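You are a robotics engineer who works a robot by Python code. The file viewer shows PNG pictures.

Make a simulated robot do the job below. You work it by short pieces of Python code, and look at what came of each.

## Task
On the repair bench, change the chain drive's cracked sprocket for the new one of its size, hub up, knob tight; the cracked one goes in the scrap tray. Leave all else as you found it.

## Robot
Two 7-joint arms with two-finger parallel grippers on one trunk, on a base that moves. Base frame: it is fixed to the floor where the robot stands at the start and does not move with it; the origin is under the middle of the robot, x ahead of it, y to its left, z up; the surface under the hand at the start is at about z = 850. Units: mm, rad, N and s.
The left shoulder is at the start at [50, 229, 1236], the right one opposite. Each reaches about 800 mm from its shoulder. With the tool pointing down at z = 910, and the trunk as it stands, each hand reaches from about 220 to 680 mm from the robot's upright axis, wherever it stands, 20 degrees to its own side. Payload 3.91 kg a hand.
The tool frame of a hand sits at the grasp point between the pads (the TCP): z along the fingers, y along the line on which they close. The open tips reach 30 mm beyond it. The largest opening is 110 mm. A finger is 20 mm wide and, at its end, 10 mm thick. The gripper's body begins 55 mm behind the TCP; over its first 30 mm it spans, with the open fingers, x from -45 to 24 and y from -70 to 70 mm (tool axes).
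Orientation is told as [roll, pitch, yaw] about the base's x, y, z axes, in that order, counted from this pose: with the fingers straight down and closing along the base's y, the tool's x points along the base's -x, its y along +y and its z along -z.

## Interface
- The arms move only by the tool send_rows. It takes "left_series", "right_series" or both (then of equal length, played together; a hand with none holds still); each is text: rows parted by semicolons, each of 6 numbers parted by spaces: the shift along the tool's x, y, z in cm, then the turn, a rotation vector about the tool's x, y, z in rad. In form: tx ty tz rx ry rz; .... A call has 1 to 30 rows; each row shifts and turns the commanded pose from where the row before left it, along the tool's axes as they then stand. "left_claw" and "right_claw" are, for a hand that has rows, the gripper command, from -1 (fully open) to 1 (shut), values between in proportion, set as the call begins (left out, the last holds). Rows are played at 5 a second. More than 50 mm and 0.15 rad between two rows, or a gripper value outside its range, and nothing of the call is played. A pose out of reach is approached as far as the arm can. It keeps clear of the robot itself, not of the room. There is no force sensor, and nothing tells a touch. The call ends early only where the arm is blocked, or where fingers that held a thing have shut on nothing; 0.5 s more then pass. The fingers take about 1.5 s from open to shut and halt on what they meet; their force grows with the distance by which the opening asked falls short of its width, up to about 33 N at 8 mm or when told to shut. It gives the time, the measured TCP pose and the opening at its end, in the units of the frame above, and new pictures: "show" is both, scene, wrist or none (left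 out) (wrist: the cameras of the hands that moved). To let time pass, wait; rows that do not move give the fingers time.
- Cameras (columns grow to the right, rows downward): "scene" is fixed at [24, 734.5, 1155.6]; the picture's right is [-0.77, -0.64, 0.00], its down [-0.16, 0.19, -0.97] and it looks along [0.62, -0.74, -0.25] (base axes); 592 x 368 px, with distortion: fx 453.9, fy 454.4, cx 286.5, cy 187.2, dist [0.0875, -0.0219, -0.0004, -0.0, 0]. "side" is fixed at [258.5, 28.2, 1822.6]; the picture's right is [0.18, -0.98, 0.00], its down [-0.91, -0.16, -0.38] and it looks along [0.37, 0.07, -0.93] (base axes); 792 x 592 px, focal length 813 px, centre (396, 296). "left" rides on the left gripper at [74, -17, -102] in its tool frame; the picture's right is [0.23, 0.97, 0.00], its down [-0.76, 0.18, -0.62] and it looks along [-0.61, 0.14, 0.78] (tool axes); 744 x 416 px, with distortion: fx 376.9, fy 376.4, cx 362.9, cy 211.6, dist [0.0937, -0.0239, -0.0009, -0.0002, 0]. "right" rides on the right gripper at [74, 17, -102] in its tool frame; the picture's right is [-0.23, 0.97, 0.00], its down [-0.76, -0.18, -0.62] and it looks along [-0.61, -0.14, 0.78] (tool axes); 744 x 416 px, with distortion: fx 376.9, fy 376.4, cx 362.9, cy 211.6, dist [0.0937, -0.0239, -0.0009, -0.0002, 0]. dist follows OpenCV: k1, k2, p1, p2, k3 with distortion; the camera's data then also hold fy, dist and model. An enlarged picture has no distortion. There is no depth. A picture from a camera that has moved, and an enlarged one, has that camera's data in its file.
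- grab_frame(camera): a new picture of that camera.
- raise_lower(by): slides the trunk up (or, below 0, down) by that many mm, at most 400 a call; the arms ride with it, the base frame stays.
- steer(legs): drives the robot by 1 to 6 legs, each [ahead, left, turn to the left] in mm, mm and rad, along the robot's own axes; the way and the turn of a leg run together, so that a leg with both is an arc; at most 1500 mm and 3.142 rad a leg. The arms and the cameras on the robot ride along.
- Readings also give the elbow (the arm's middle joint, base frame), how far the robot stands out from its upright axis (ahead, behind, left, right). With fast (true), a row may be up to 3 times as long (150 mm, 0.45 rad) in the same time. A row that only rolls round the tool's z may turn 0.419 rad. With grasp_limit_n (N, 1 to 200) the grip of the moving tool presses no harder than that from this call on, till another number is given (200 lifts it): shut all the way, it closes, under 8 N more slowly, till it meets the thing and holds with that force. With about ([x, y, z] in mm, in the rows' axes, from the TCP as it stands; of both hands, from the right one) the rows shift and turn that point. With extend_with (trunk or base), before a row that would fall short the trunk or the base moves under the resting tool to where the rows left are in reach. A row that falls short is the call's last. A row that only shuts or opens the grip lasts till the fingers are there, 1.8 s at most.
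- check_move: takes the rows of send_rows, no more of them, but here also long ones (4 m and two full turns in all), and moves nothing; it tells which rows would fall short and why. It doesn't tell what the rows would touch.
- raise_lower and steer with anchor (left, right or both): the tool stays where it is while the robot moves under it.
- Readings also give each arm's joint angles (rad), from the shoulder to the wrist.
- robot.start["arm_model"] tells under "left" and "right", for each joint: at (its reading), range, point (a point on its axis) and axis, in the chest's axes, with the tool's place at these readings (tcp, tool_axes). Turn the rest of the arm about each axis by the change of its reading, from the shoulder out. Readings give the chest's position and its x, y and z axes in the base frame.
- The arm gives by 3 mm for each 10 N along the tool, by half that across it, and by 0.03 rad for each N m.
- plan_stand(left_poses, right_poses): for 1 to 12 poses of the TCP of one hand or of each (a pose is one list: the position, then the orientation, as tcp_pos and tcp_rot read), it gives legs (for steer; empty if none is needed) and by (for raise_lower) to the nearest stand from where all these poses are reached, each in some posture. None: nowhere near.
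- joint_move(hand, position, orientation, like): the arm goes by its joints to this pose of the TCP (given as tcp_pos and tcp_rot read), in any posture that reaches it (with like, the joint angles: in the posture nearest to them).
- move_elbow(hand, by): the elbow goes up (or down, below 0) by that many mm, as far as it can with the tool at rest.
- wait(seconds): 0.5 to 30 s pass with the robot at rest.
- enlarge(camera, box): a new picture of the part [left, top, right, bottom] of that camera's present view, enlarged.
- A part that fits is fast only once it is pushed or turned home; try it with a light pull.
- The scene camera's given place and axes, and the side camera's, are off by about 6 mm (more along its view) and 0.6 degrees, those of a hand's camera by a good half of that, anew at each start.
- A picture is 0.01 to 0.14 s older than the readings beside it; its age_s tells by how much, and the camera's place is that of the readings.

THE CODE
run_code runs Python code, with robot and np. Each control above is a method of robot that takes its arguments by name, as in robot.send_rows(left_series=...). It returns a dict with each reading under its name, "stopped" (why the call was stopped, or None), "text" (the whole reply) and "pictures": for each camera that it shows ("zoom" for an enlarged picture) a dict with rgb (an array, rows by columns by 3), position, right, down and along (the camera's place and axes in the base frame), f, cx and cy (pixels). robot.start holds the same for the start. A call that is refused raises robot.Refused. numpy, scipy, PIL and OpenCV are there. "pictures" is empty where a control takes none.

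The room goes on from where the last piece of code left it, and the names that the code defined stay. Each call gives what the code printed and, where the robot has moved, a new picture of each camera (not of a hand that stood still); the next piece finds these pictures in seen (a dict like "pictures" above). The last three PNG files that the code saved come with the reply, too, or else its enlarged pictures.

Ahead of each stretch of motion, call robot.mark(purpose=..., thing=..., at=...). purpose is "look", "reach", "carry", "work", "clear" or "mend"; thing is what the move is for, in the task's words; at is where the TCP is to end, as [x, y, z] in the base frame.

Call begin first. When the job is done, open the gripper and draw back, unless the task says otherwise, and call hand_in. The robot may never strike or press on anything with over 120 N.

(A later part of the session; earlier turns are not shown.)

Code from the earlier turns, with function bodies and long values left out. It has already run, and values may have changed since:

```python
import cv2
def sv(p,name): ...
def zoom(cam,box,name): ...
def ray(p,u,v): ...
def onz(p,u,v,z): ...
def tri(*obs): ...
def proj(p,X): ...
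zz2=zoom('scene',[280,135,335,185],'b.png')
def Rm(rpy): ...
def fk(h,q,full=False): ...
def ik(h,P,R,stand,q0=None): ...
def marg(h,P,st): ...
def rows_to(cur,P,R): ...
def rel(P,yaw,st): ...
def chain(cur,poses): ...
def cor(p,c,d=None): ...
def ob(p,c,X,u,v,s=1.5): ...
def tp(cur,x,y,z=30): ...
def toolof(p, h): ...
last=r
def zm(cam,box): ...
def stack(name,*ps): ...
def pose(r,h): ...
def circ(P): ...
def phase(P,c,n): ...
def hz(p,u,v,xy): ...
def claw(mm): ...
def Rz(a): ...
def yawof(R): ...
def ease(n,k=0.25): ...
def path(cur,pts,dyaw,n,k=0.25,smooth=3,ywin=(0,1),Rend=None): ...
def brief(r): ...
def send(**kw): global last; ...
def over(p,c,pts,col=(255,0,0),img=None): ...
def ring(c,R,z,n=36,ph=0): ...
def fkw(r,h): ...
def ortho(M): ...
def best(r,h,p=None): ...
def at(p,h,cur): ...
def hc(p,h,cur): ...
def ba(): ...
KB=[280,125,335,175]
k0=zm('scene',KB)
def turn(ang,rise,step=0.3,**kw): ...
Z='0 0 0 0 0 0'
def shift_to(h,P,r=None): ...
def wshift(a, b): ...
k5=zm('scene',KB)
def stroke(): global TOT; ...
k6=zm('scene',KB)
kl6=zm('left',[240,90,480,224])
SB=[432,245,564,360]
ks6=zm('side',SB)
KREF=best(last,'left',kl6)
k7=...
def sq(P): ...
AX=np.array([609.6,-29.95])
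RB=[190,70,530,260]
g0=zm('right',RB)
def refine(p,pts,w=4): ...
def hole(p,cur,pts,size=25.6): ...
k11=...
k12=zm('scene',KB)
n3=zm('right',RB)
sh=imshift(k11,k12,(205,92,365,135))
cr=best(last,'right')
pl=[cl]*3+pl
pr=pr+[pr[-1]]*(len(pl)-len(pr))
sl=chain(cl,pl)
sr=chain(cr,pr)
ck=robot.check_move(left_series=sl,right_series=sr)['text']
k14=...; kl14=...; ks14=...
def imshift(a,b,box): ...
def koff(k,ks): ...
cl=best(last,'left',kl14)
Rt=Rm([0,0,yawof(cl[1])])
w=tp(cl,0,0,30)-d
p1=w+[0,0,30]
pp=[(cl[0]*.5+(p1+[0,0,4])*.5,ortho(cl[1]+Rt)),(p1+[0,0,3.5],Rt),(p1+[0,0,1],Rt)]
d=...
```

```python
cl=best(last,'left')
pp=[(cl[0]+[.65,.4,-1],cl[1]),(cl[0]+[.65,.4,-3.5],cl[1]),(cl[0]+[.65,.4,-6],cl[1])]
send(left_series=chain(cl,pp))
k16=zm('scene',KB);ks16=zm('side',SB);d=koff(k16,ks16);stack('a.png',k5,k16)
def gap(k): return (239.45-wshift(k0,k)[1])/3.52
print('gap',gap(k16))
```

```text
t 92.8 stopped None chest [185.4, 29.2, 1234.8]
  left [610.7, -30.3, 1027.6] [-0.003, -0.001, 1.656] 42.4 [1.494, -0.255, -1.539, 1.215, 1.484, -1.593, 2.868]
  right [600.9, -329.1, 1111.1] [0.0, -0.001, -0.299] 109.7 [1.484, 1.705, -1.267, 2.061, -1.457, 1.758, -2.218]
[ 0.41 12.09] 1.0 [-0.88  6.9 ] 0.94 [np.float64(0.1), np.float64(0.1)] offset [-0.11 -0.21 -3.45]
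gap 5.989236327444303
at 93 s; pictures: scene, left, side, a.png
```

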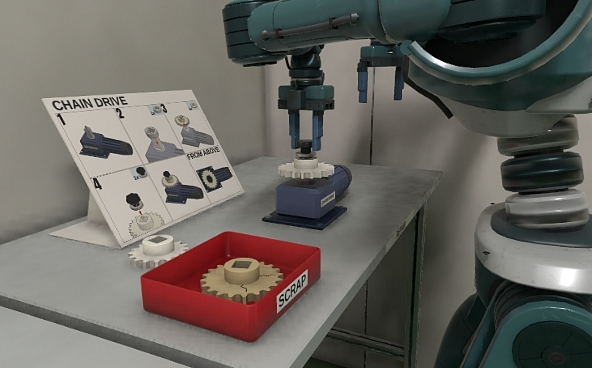

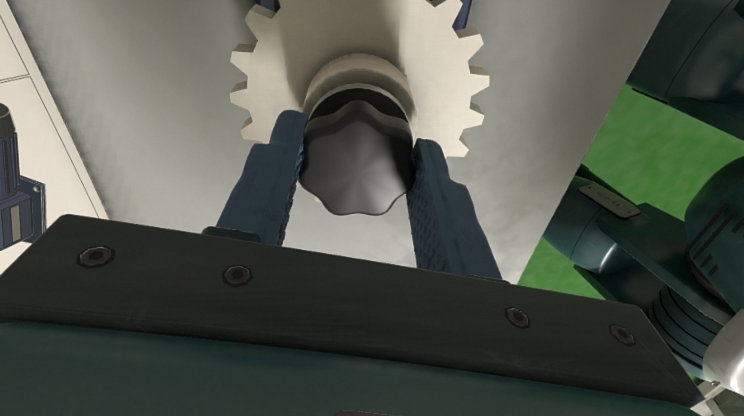

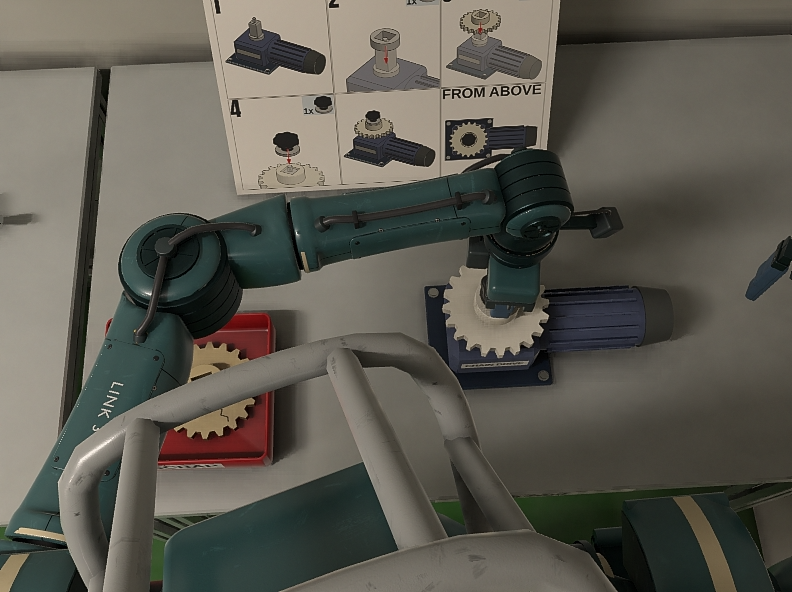

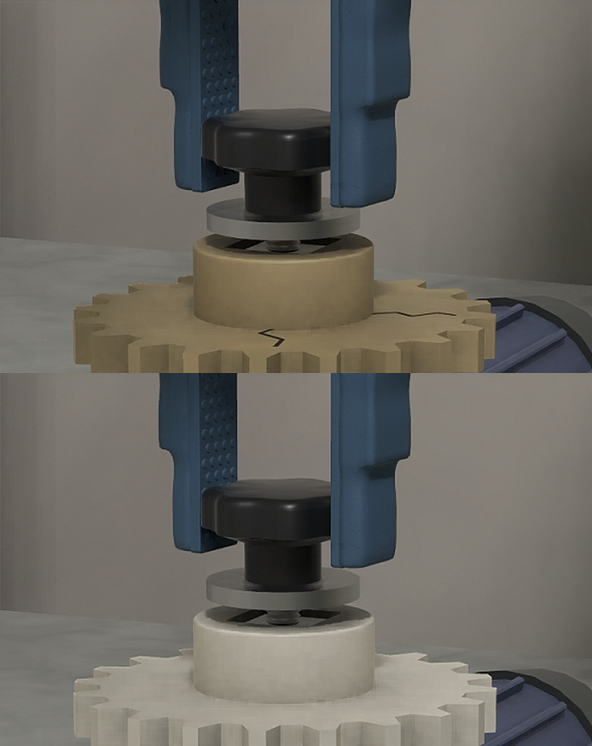

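```python
robot.mark(purpose='work',thing='knob (screw on)',at=[610,-30,1021])
turn(-5.386,-1.8,step=0.3);IN=5.386
k17=zm('scene',KB);kl17=zm('left',[240,90,480,224]);stack('a.png',k16,k17);sv(kl17,'b.png');print('gap',gap(k17))
```

```text
t 96.9 stopped None chest [186.9, 30.0, 1233.3]
  left [611.4, -29.2, 1028.3] [-0.002, -0.003, 2.546] 42.4 [1.548, -0.257, -1.6, 1.211, 1.559, -1.543, -2.525]
  right [600.9, -329.2, 1111.3] [0.0, -0.002, -0.299] 109.7 [1.487, 1.703, -1.264, 2.059, -1.456, 1.763, -2.218]
gap 4.752440308288154
at 97 s; pictures: scene, left, side, a.png, b.png
```

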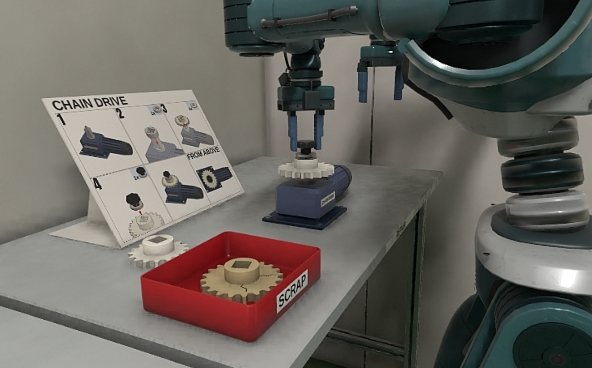

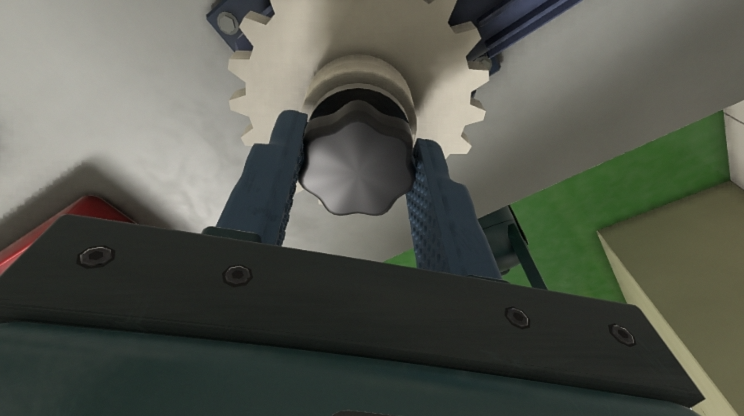

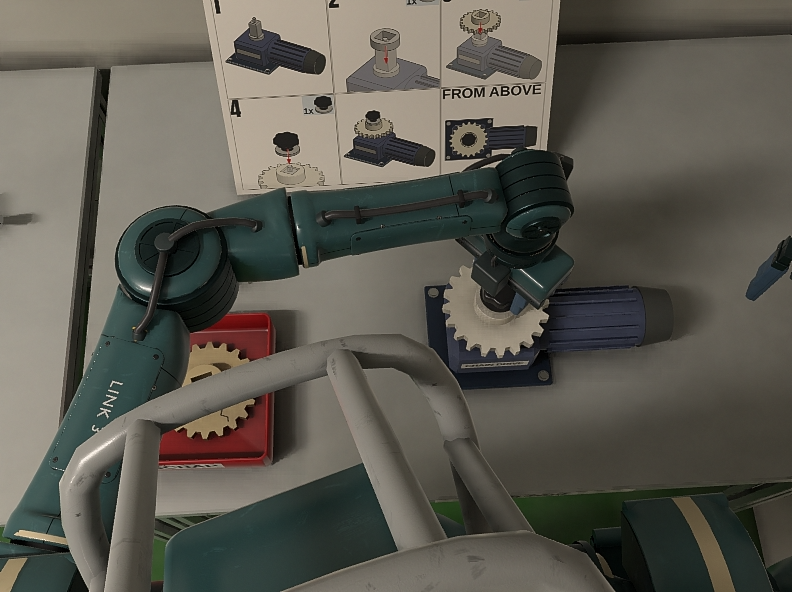

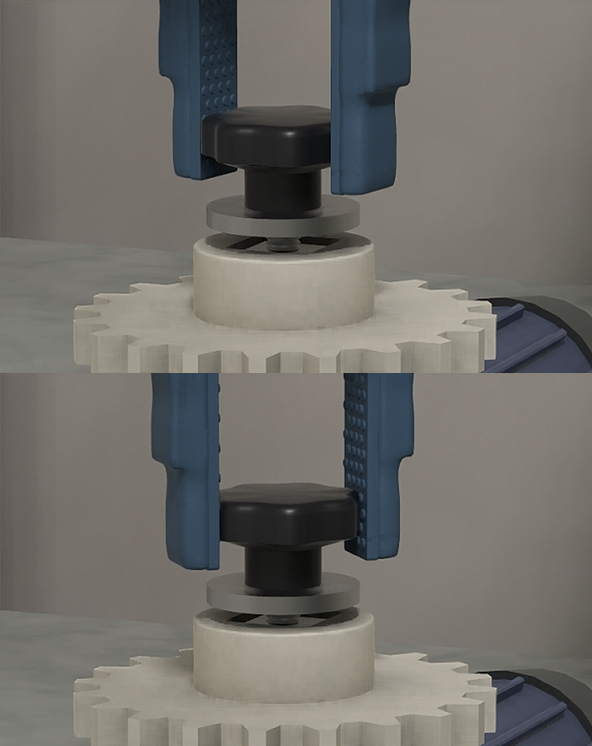

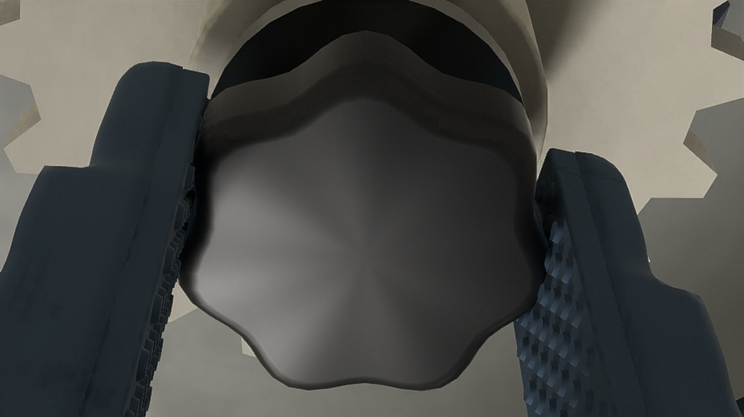

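```python
def roll_to(ang,dxyz,step=0.36,**kw):
    n=int(np.ceil(abs(ang)/step))+1;e=np.r_[0,ease(n,0.15)];R=pose(last,'left')[1];rows=[]
    for i in range(n):
        x=e[i+1]-e[i];t=(R@Rz(-ang*e[i])).T@np.array(dxyz)*x/10
        rows.append('%.4f %.4f %.4f 0 0 %.4f'%(*t,-ang*x))
    return send(left_series=';'.join(rows),**kw)
def regrip(g,ang=5.386):
    send(left_series=Z,left_claw=claw(58))
    d=np.array([610.2,-29.8,1021.4+g])-(best(last,'left')[0]+last['left_tcp_pos'])/2
    roll_to(ang,0.8*d)
    send(left_series=Z,left_claw=1)
g=gap(k17)
for i in range(3):
    regrip(g);turn(-5.386,-1.4,step=0.33);IN+=5.386
    k18=zm('scene',KB);g2_=gap(k18);print('gap',g2_)
    if not 0.9<g-g2_<1.7: break
    g=g2_
kl18=zm('left',[240,90,480,224]);stack('a.png',k0,k18);sv(kl18,'b.png')
```

```text
t 97.4 stopped None chest [187.2, 29.9, 1233.3]
  left [609.7, -30.0, 1026.3] [-0.002, -0.001, 2.554] 58.2 [1.545, -0.257, -1.602, 1.211, 1.555, -1.541, -2.519]
  right [601.2, -329.1, 1110.9] [0.0, -0.001, -0.299] 109.7 [1.487, 1.703, -1.264, 2.059, -1.456, 1.763, -2.218]
t 101.2 stopped None chest [187.1, 27.8, 1235.2]
  left [610.1, -29.9, 1026.2] [0.003, 0.002, 1.654] 58.2 [1.497, -0.253, -1.55, 1.211, 1.494, -1.581, 2.861]
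  right [601.2, -329.1, 1110.9] [0.0, -0.001, -0.299] 109.7 [1.485, 1.705, -1.267, 2.061, -1.456, 1.759, -2.218]
t 102.2 stopped None chest [187.0, 27.8, 1235.2]
  left [609.7, -29.9, 1026.2] [0.004, 0.003, 1.659] 42.3 [1.496, -0.253, -1.55, 1.211, 1.494, -1.583, 2.866]
  right [601.1, -329.1, 1110.9] [0.0, -0.001, -0.299] 109.7 [1.485, 1.705, -1.267, 2.061, -1.456, 1.759, -2.218]
t 106.2 stopped None chest [186.4, 30.0, 1234.8]
  left [610.7, -31.8, 1023.8] [0.005, 0.0, 2.551] 42.3 [1.534, -0.253, -1.6, 1.213, 1.548, -1.538, -2.52]
  right [601.2, -329.0, 1110.9] [0.0, -0.001, -0.299] 109.7 [1.484, 1.705, -1.269, 2.061, -1.457, 1.756, -2.218]
gap 3.430761954809033
t 106.7 stopped None chest [186.4, 30.0, 1234.7]
  left [610.7, -31.8, 1023.8] [0.005, 0.0, 2.549] 58.3 [1.534, -0.253, -1.6, 1.213, 1.546, -1.538, -2.522]
  right [601.2, -329.1, 1110.9] [0.0, -0.001, -0.299] 109.7 [1.484, 1.705, -1.269, 2.061, -1.457, 1.756, -2.218]
t 110.3 stopped None chest [185.7, 28.0, 1236.9]
  left [609.1, -28.1, 1025.1] [0.004, -0.001, 1.658] 58.3 [1.478, -0.251, -1.534, 1.215, 1.47, -1.595, 2.866]
  right [601.2, -329.1, 1110.9] [0.0, -0.001, -0.299] 109.7 [1.482, 1.707, -1.271, 2.063, -1.459, 1.752, -2.218]
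t 111.4 stopped None chest [185.7, 27.9, 1236.9]
  left [609.1, -28.1, 1025.1] [0.004, -0.001, 1.658] 42.1 [1.478, -0.251, -1.534, 1.216, 1.47, -1.595, 2.866]
  right [601.2, -329.1, 1110.9] [0.0, -0.001, -0.299] 109.7 [1.482, 1.705, -1.271, 2.063, -1.459, 1.752, -2.218]
t 115.4 stopped None chest [185.2, 28.4, 1234.5]
  left [608.3, -30.6, 1023.6] [0.004, -0.004, 2.55] 42.1 [1.527, -0.251, -1.592, 1.215, 1.541, -1.548, -2.524]
  right [600.9, -329.2, 1111.0] [0.0, -0.001, -0.299] 109.7 [1.485, 1.705, -1.265, 2.061, -1.456, 1.759, -2.218]
gap 2.1819987188511516
t 116.1 stopped None chest [185.7, 28.6, 1234.4]
  left [610.6, -27.6, 1022.7] [0.002, -0.006, 2.55] 58.6 [1.525, -0.25, -1.593, 1.215, 1.539, -1.548, -2.527]
  right [601.3, -329.0, 1110.9] [0.0, -0.001, -0.299] 109.7 [1.485, 1.705, -1.265, 2.061, -1.456, 1.759, -2.218]
t 119.7 stopped None chest [185.9, 28.4, 1237.2]
  left [610.3, -29.6, 1025.0] [0.004, 0.003, 1.66] 58.6 [1.477, -0.255, -1.536, 1.213, 1.468, -1.593, 2.868]
  right [601.1, -329.1, 1110.8] [0.0, -0.001, -0.299] 109.7 [1.482, 1.707, -1.271, 2.063, -1.459, 1.751, -2.218]
t 120.7 stopped None chest [185.9, 28.4, 1237.2]
  left [610.5, -29.6, 1025.0] [0.001, 0.001, 1.655] 42.3 [1.477, -0.255, -1.536, 1.213, 1.466, -1.593, 2.864]
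  right [601.2, -329.1, 1110.9] [0.0, -0.001, -0.299] 109.7 [1.482, 1.707, -1.271, 2.063, -1.459, 1.751, -2.218]
t 124.7 stopped None chest [186.2, 28.2, 1236.7]
  left [610.0, -31.6, 1023.0] [0.001, 0.002, 2.55] 42.3 [1.52, -0.253, -1.59, 1.215, 1.527, -1.546, -2.519]
  right [601.1, -329.1, 1110.9] [0.0, -0.001, -0.299] 109.7 [1.482, 1.705, -1.271, 2.063, -1.459, 1.752, -2.218]
gap 0.8747888837361631
at 125 s; pictures: scene, left, side, a.png, b.png
```

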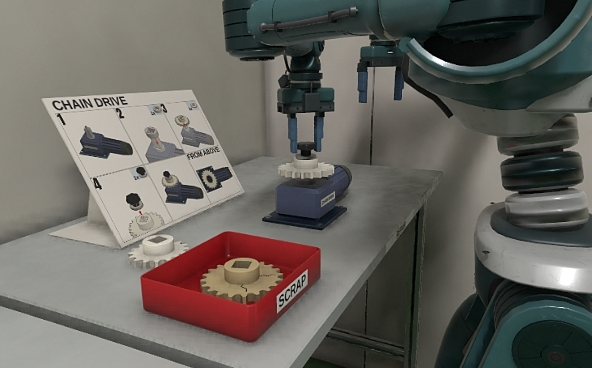

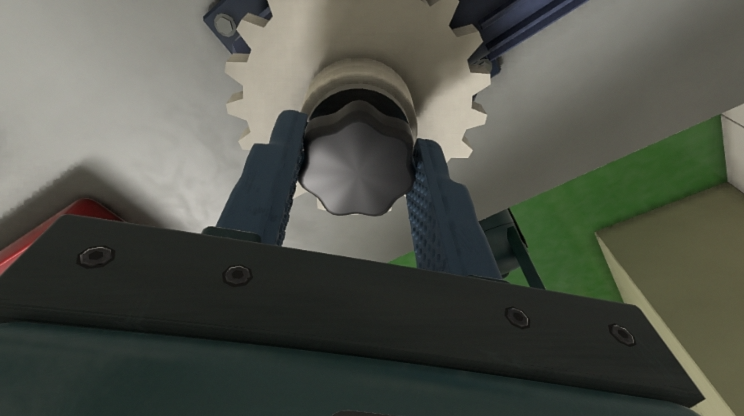

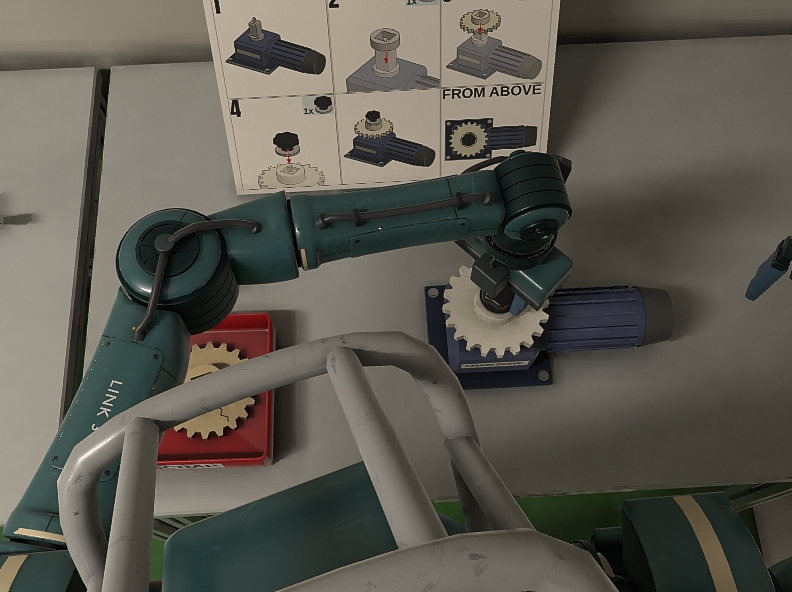

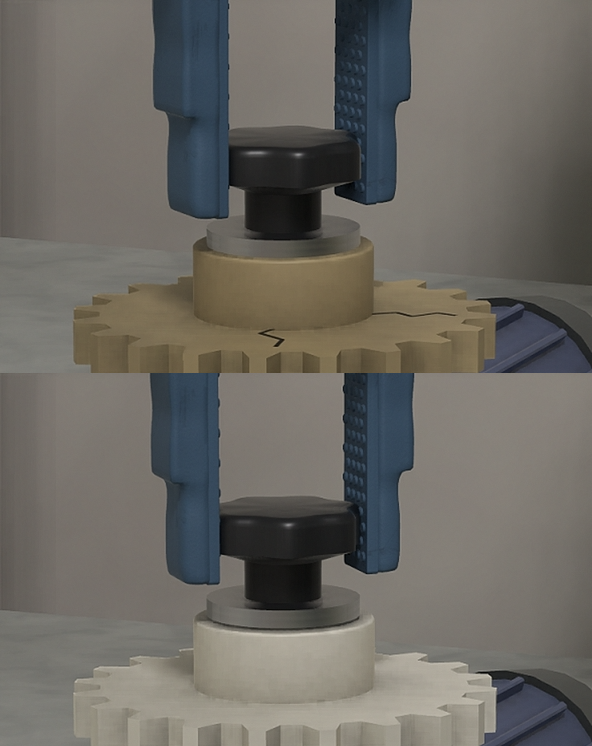

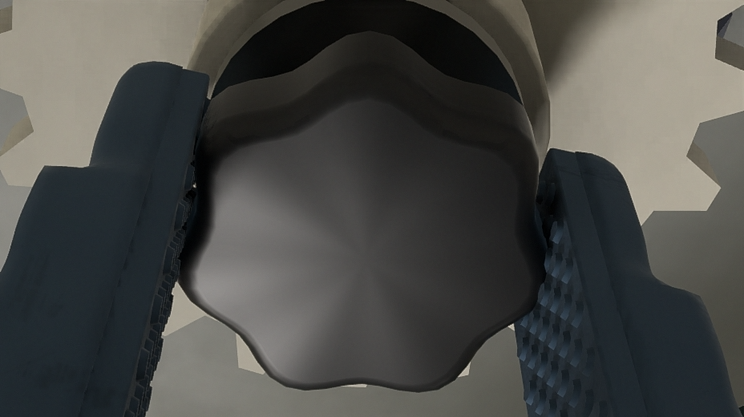

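```python
regrip(g,4.937);y0=last['left_tcp_rot'][2]
kl19=zm('left',[240,90,480,224])
robot.mark(purpose='work',thing='knob (tighten)',at=[610,-30,1021])
angs=[.15,.3,.33,.33,.33,.33,.33,.33,.3,.26,.2,.15,.12,.1,.08,.07,.06,.05]
send(left_series=';'.join('0 0 %.4f 0 0 %.4f'%(a*0.026,a) for a in angs))
print('asked',sum(angs),'turned',(y0-last['left_tcp_rot'][2])%(2*np.pi))
k20=zm('scene',KB);kl20=zm('left',[240,90,480,224]);print('gap',gap(k20));stack('a.png',k0,k20);stack('b.png',kl19,kl20)
```

```text
t 125.2 stopped None chest [186.2, 28.2, 1236.8]
  left [609.9, -31.6, 1022.9] [0.001, 0.002, 2.55] 58.3 [1.52, -0.253, -1.59, 1.215, 1.527, -1.546, -2.52]
  right [601.2, -329.1, 1111.0] [0.0, -0.001, -0.299] 109.7 [1.482, 1.705, -1.271, 2.063, -1.459, 1.752, -2.218]
t 128.6 stopped None chest [185.6, 29.0, 1235.7]
  left [609.9, -28.7, 1023.3] [0.004, 0.003, 1.209] 58.3 [1.492, -0.251, -1.552, 1.215, 1.491, -1.58, 2.417]
  right [601.2, -329.2, 1111.0] [0.0, -0.001, -0.299] 109.7 [1.485, 1.705, -1.267, 2.061, -1.457, 1.758, -2.218]
t 129.7 stopped None chest [185.6, 29.0, 1235.7]
  left [610.3, -28.8, 1023.3] [0.002, 0.004, 1.202] 42.4 [1.491, -0.251, -1.552, 1.215, 1.489, -1.58, 2.41]
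  right [601.2, -329.1, 1110.9] [0.0, -0.001, -0.299] 109.7 [1.485, 1.705, -1.267, 2.061, -1.457, 1.758, -2.218]
t 133.6 stopped None chest [185.0, 29.0, 1233.2]
  left [609.0, -30.5, 1021.8] [0.003, -0.005, -2.599] 42.5 [1.527, -0.253, -1.592, 1.215, 1.539, -1.543, -1.388]
  right [600.8, -329.1, 1111.0] [0.0, -0.001, -0.299] 109.7 [1.487, 1.703, -1.264, 2.059, -1.454, 1.765, -2.218]
asked 3.8200000000000003 turned 3.801
gap 13.764204545454541
at 134 s; pictures: scene, left, side, a.png, b.png
```

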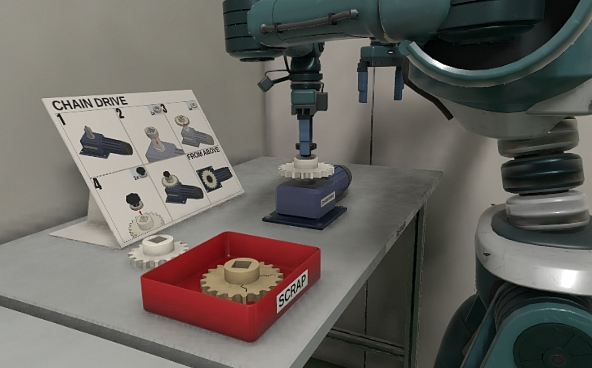

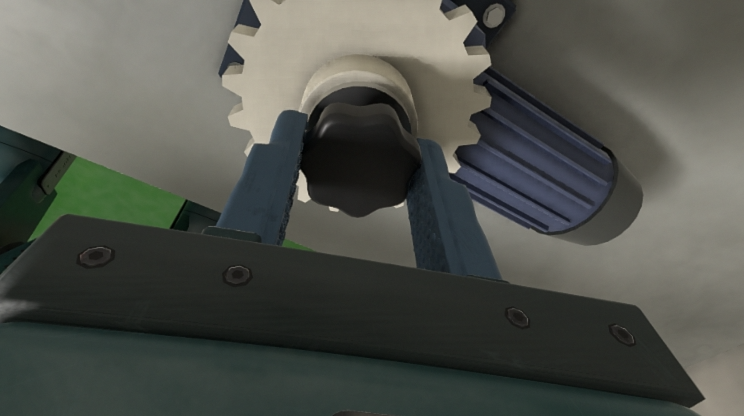

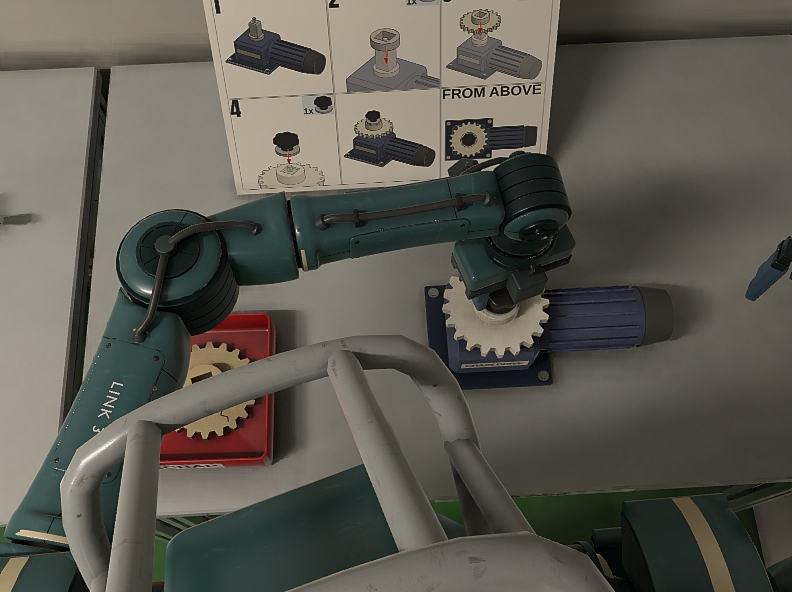

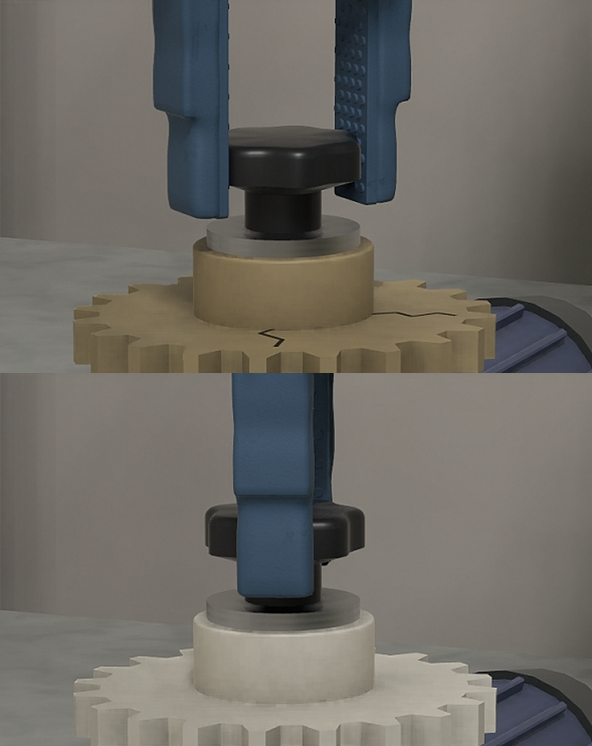

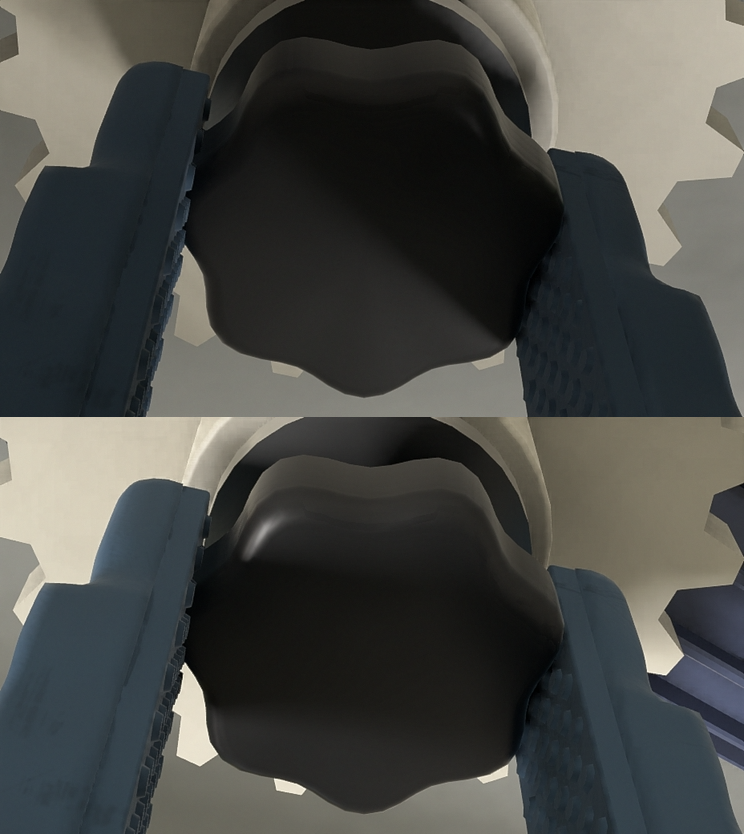

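```python
y1=last['left_tcp_rot'][2]
send(left_series=';'.join('0 0 0.001 0 0 0.05' for a in range(5)))
print('turned',(y1-last['left_tcp_rot'][2]))
k21=zm('scene',KB);kl21=zm('left',[240,90,480,224]);stack('a.png',k20,k21);stack('b.png',kl20,kl21)
```

```text
t 135.0 stopped None chest [187.0, 28.8, 1232.2]
  left [612.4, -29.5, 1022.1] [0.004, 0.002, -2.841] 42.7 [1.524, -0.25, -1.588, 1.213, 1.531, -1.546, -1.632]
  right [601.5, -329.3, 1110.7] [0.0, -0.001, -0.299] 109.7 [1.487, 1.703, -1.264, 2.059, -1.454, 1.765, -2.218]
turned 0.242
at 135 s; pictures: scene, left, side, a.png, b.png
```

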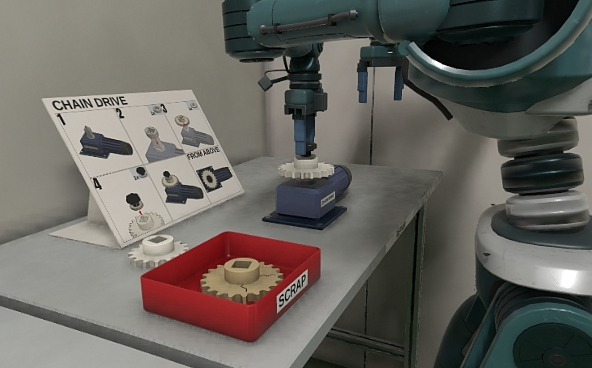

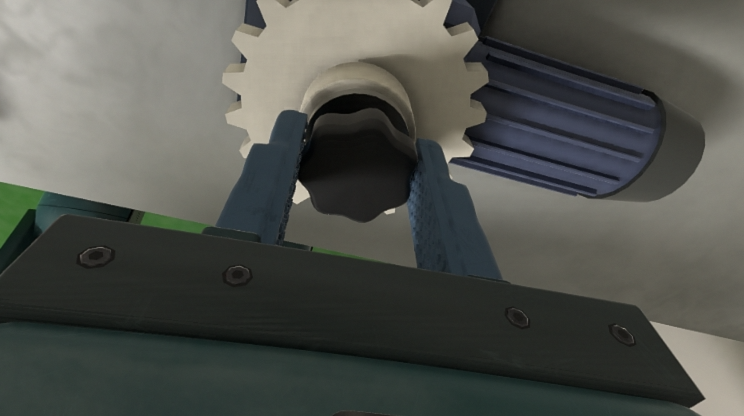

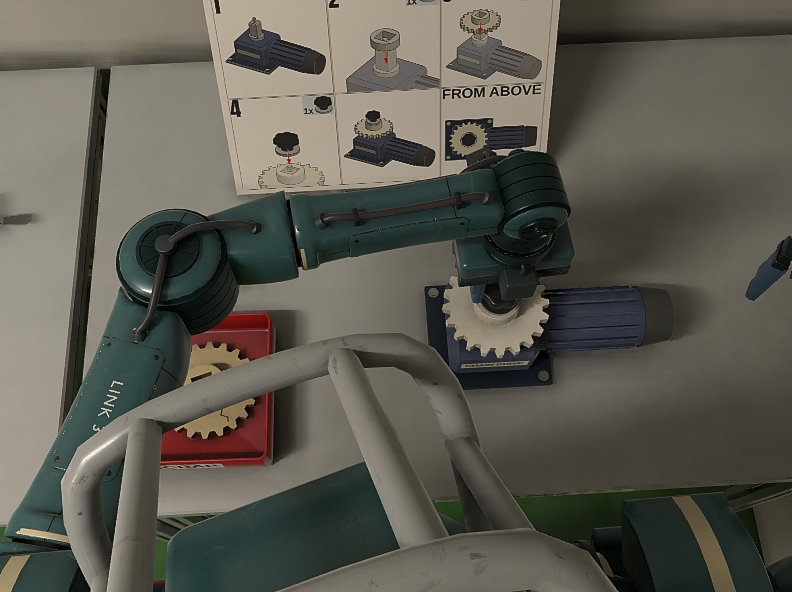

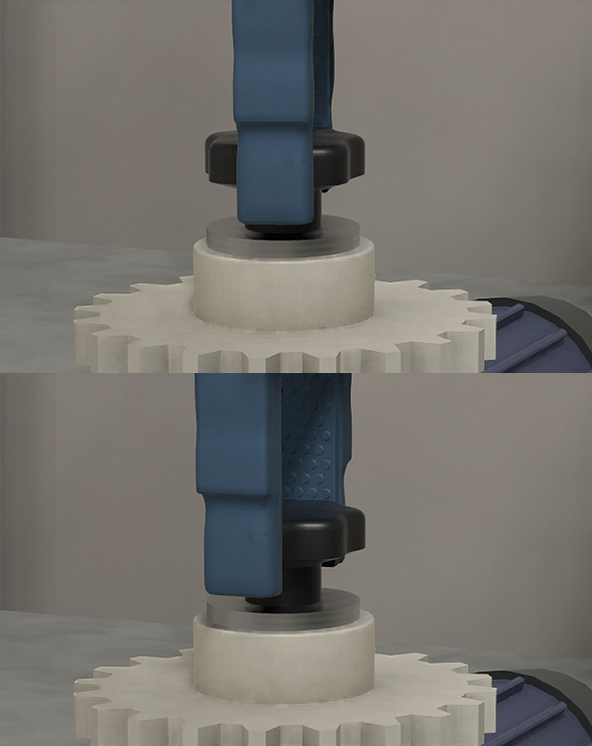

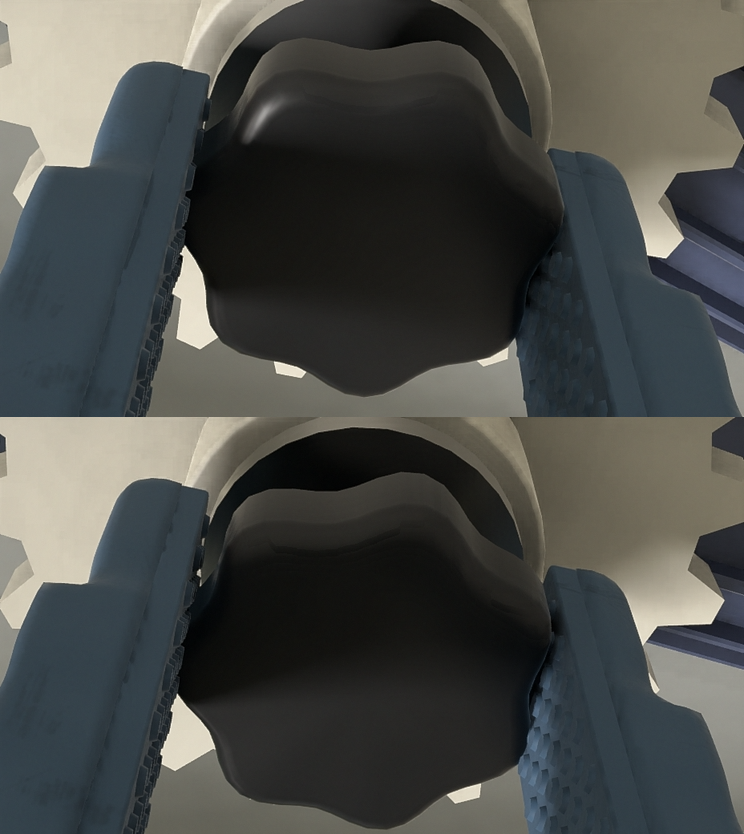

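```python
robot.mark(purpose='clear',thing='knob',at=[530,210,1140])
send(left_series=Z,left_claw=claw(75))
cl=best(last,'left')
pl=path(cl,[cl[0]+[0,0,75],[530,210,1140]],0.9,16,k=0.3,ywin=(.2,1))
sl=chain(cl,pl);ck=robot.check_move(left_series=sl)['text'];print(ck)
if 'every row' in ck: send(left_series=sl,left_claw=-1)
kf=zm('scene',KB);kf2=zm('scene',[280,135,335,185]);sf=zm('side',[410,240,570,400]);print('gap',gap(kf))
stack('a.png',zz2,kf2);sv(sf,'b.png')
```

```text
t 135.7 stopped None chest [186.6, 29.1, 1232.2]
  left [609.6, -29.4, 1021.8] [-0.003, -0.006, -2.867] 75.1 [1.525, -0.255, -1.588, 1.208, 1.536, -1.553, -1.658]
  right [601.1, -329.1, 1110.9] [0.0, -0.001, -0.299] 109.7 [1.487, 1.703, -1.264, 2.059, -1.454, 1.765, -2.218]
every row is in reach
t 139.3 stopped None chest [185.7, 29.3, 1235.9]
  left [528.9, 210.4, 1140.4] [0.004, 0.003, -1.961] 109.8 [1.7, 0.564, -1.4, 1.981, 1.765, -1.745, -0.775]
  right [601.2, -329.2, 1110.9] [0.0, -0.001, -0.299] 109.7 [1.484, 1.705, -1.269, 2.061, -1.457, 1.756, -2.218]
gap -0.009560712018664607
at 139 s; pictures: scene, left, side, a.png, b.png
```

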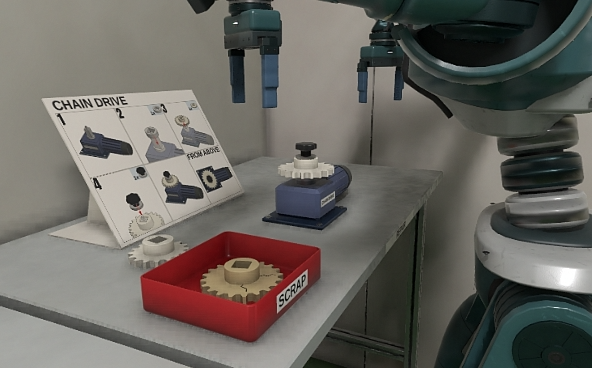

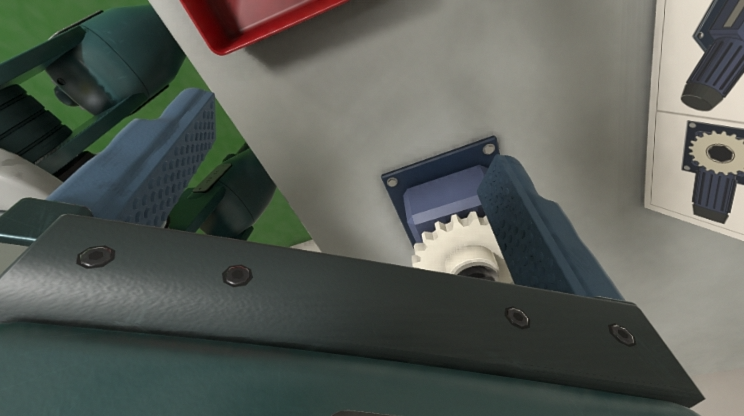

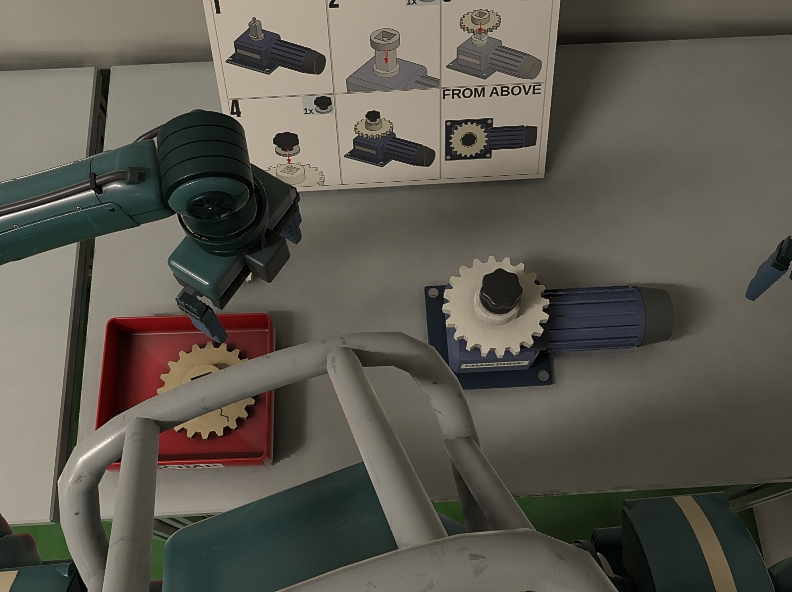

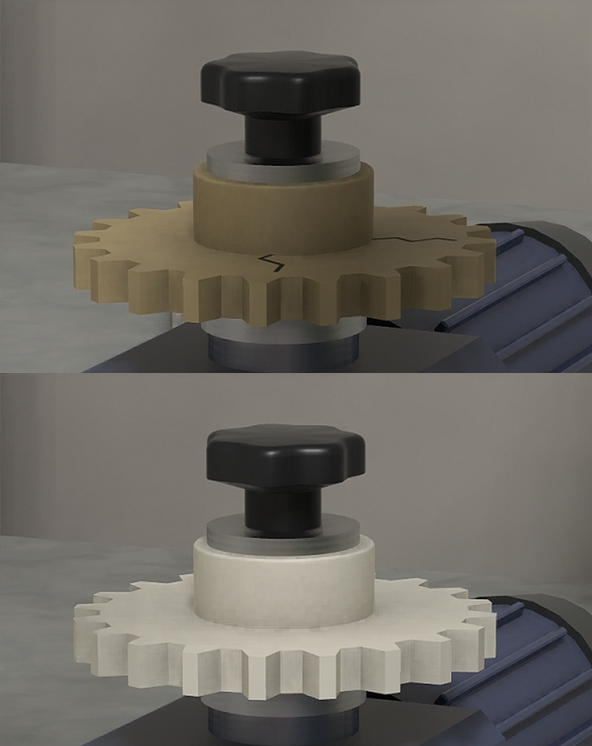

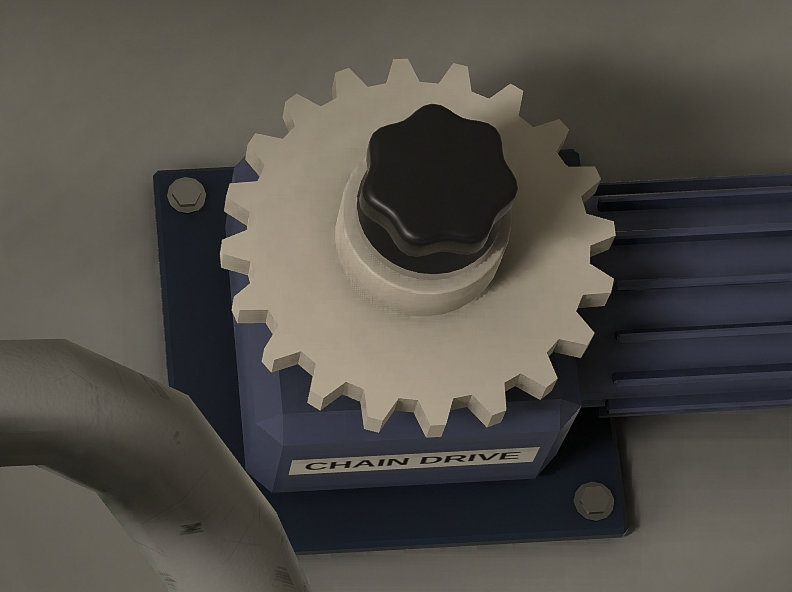

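Request:
hand_in()

```text
Handed in.
```

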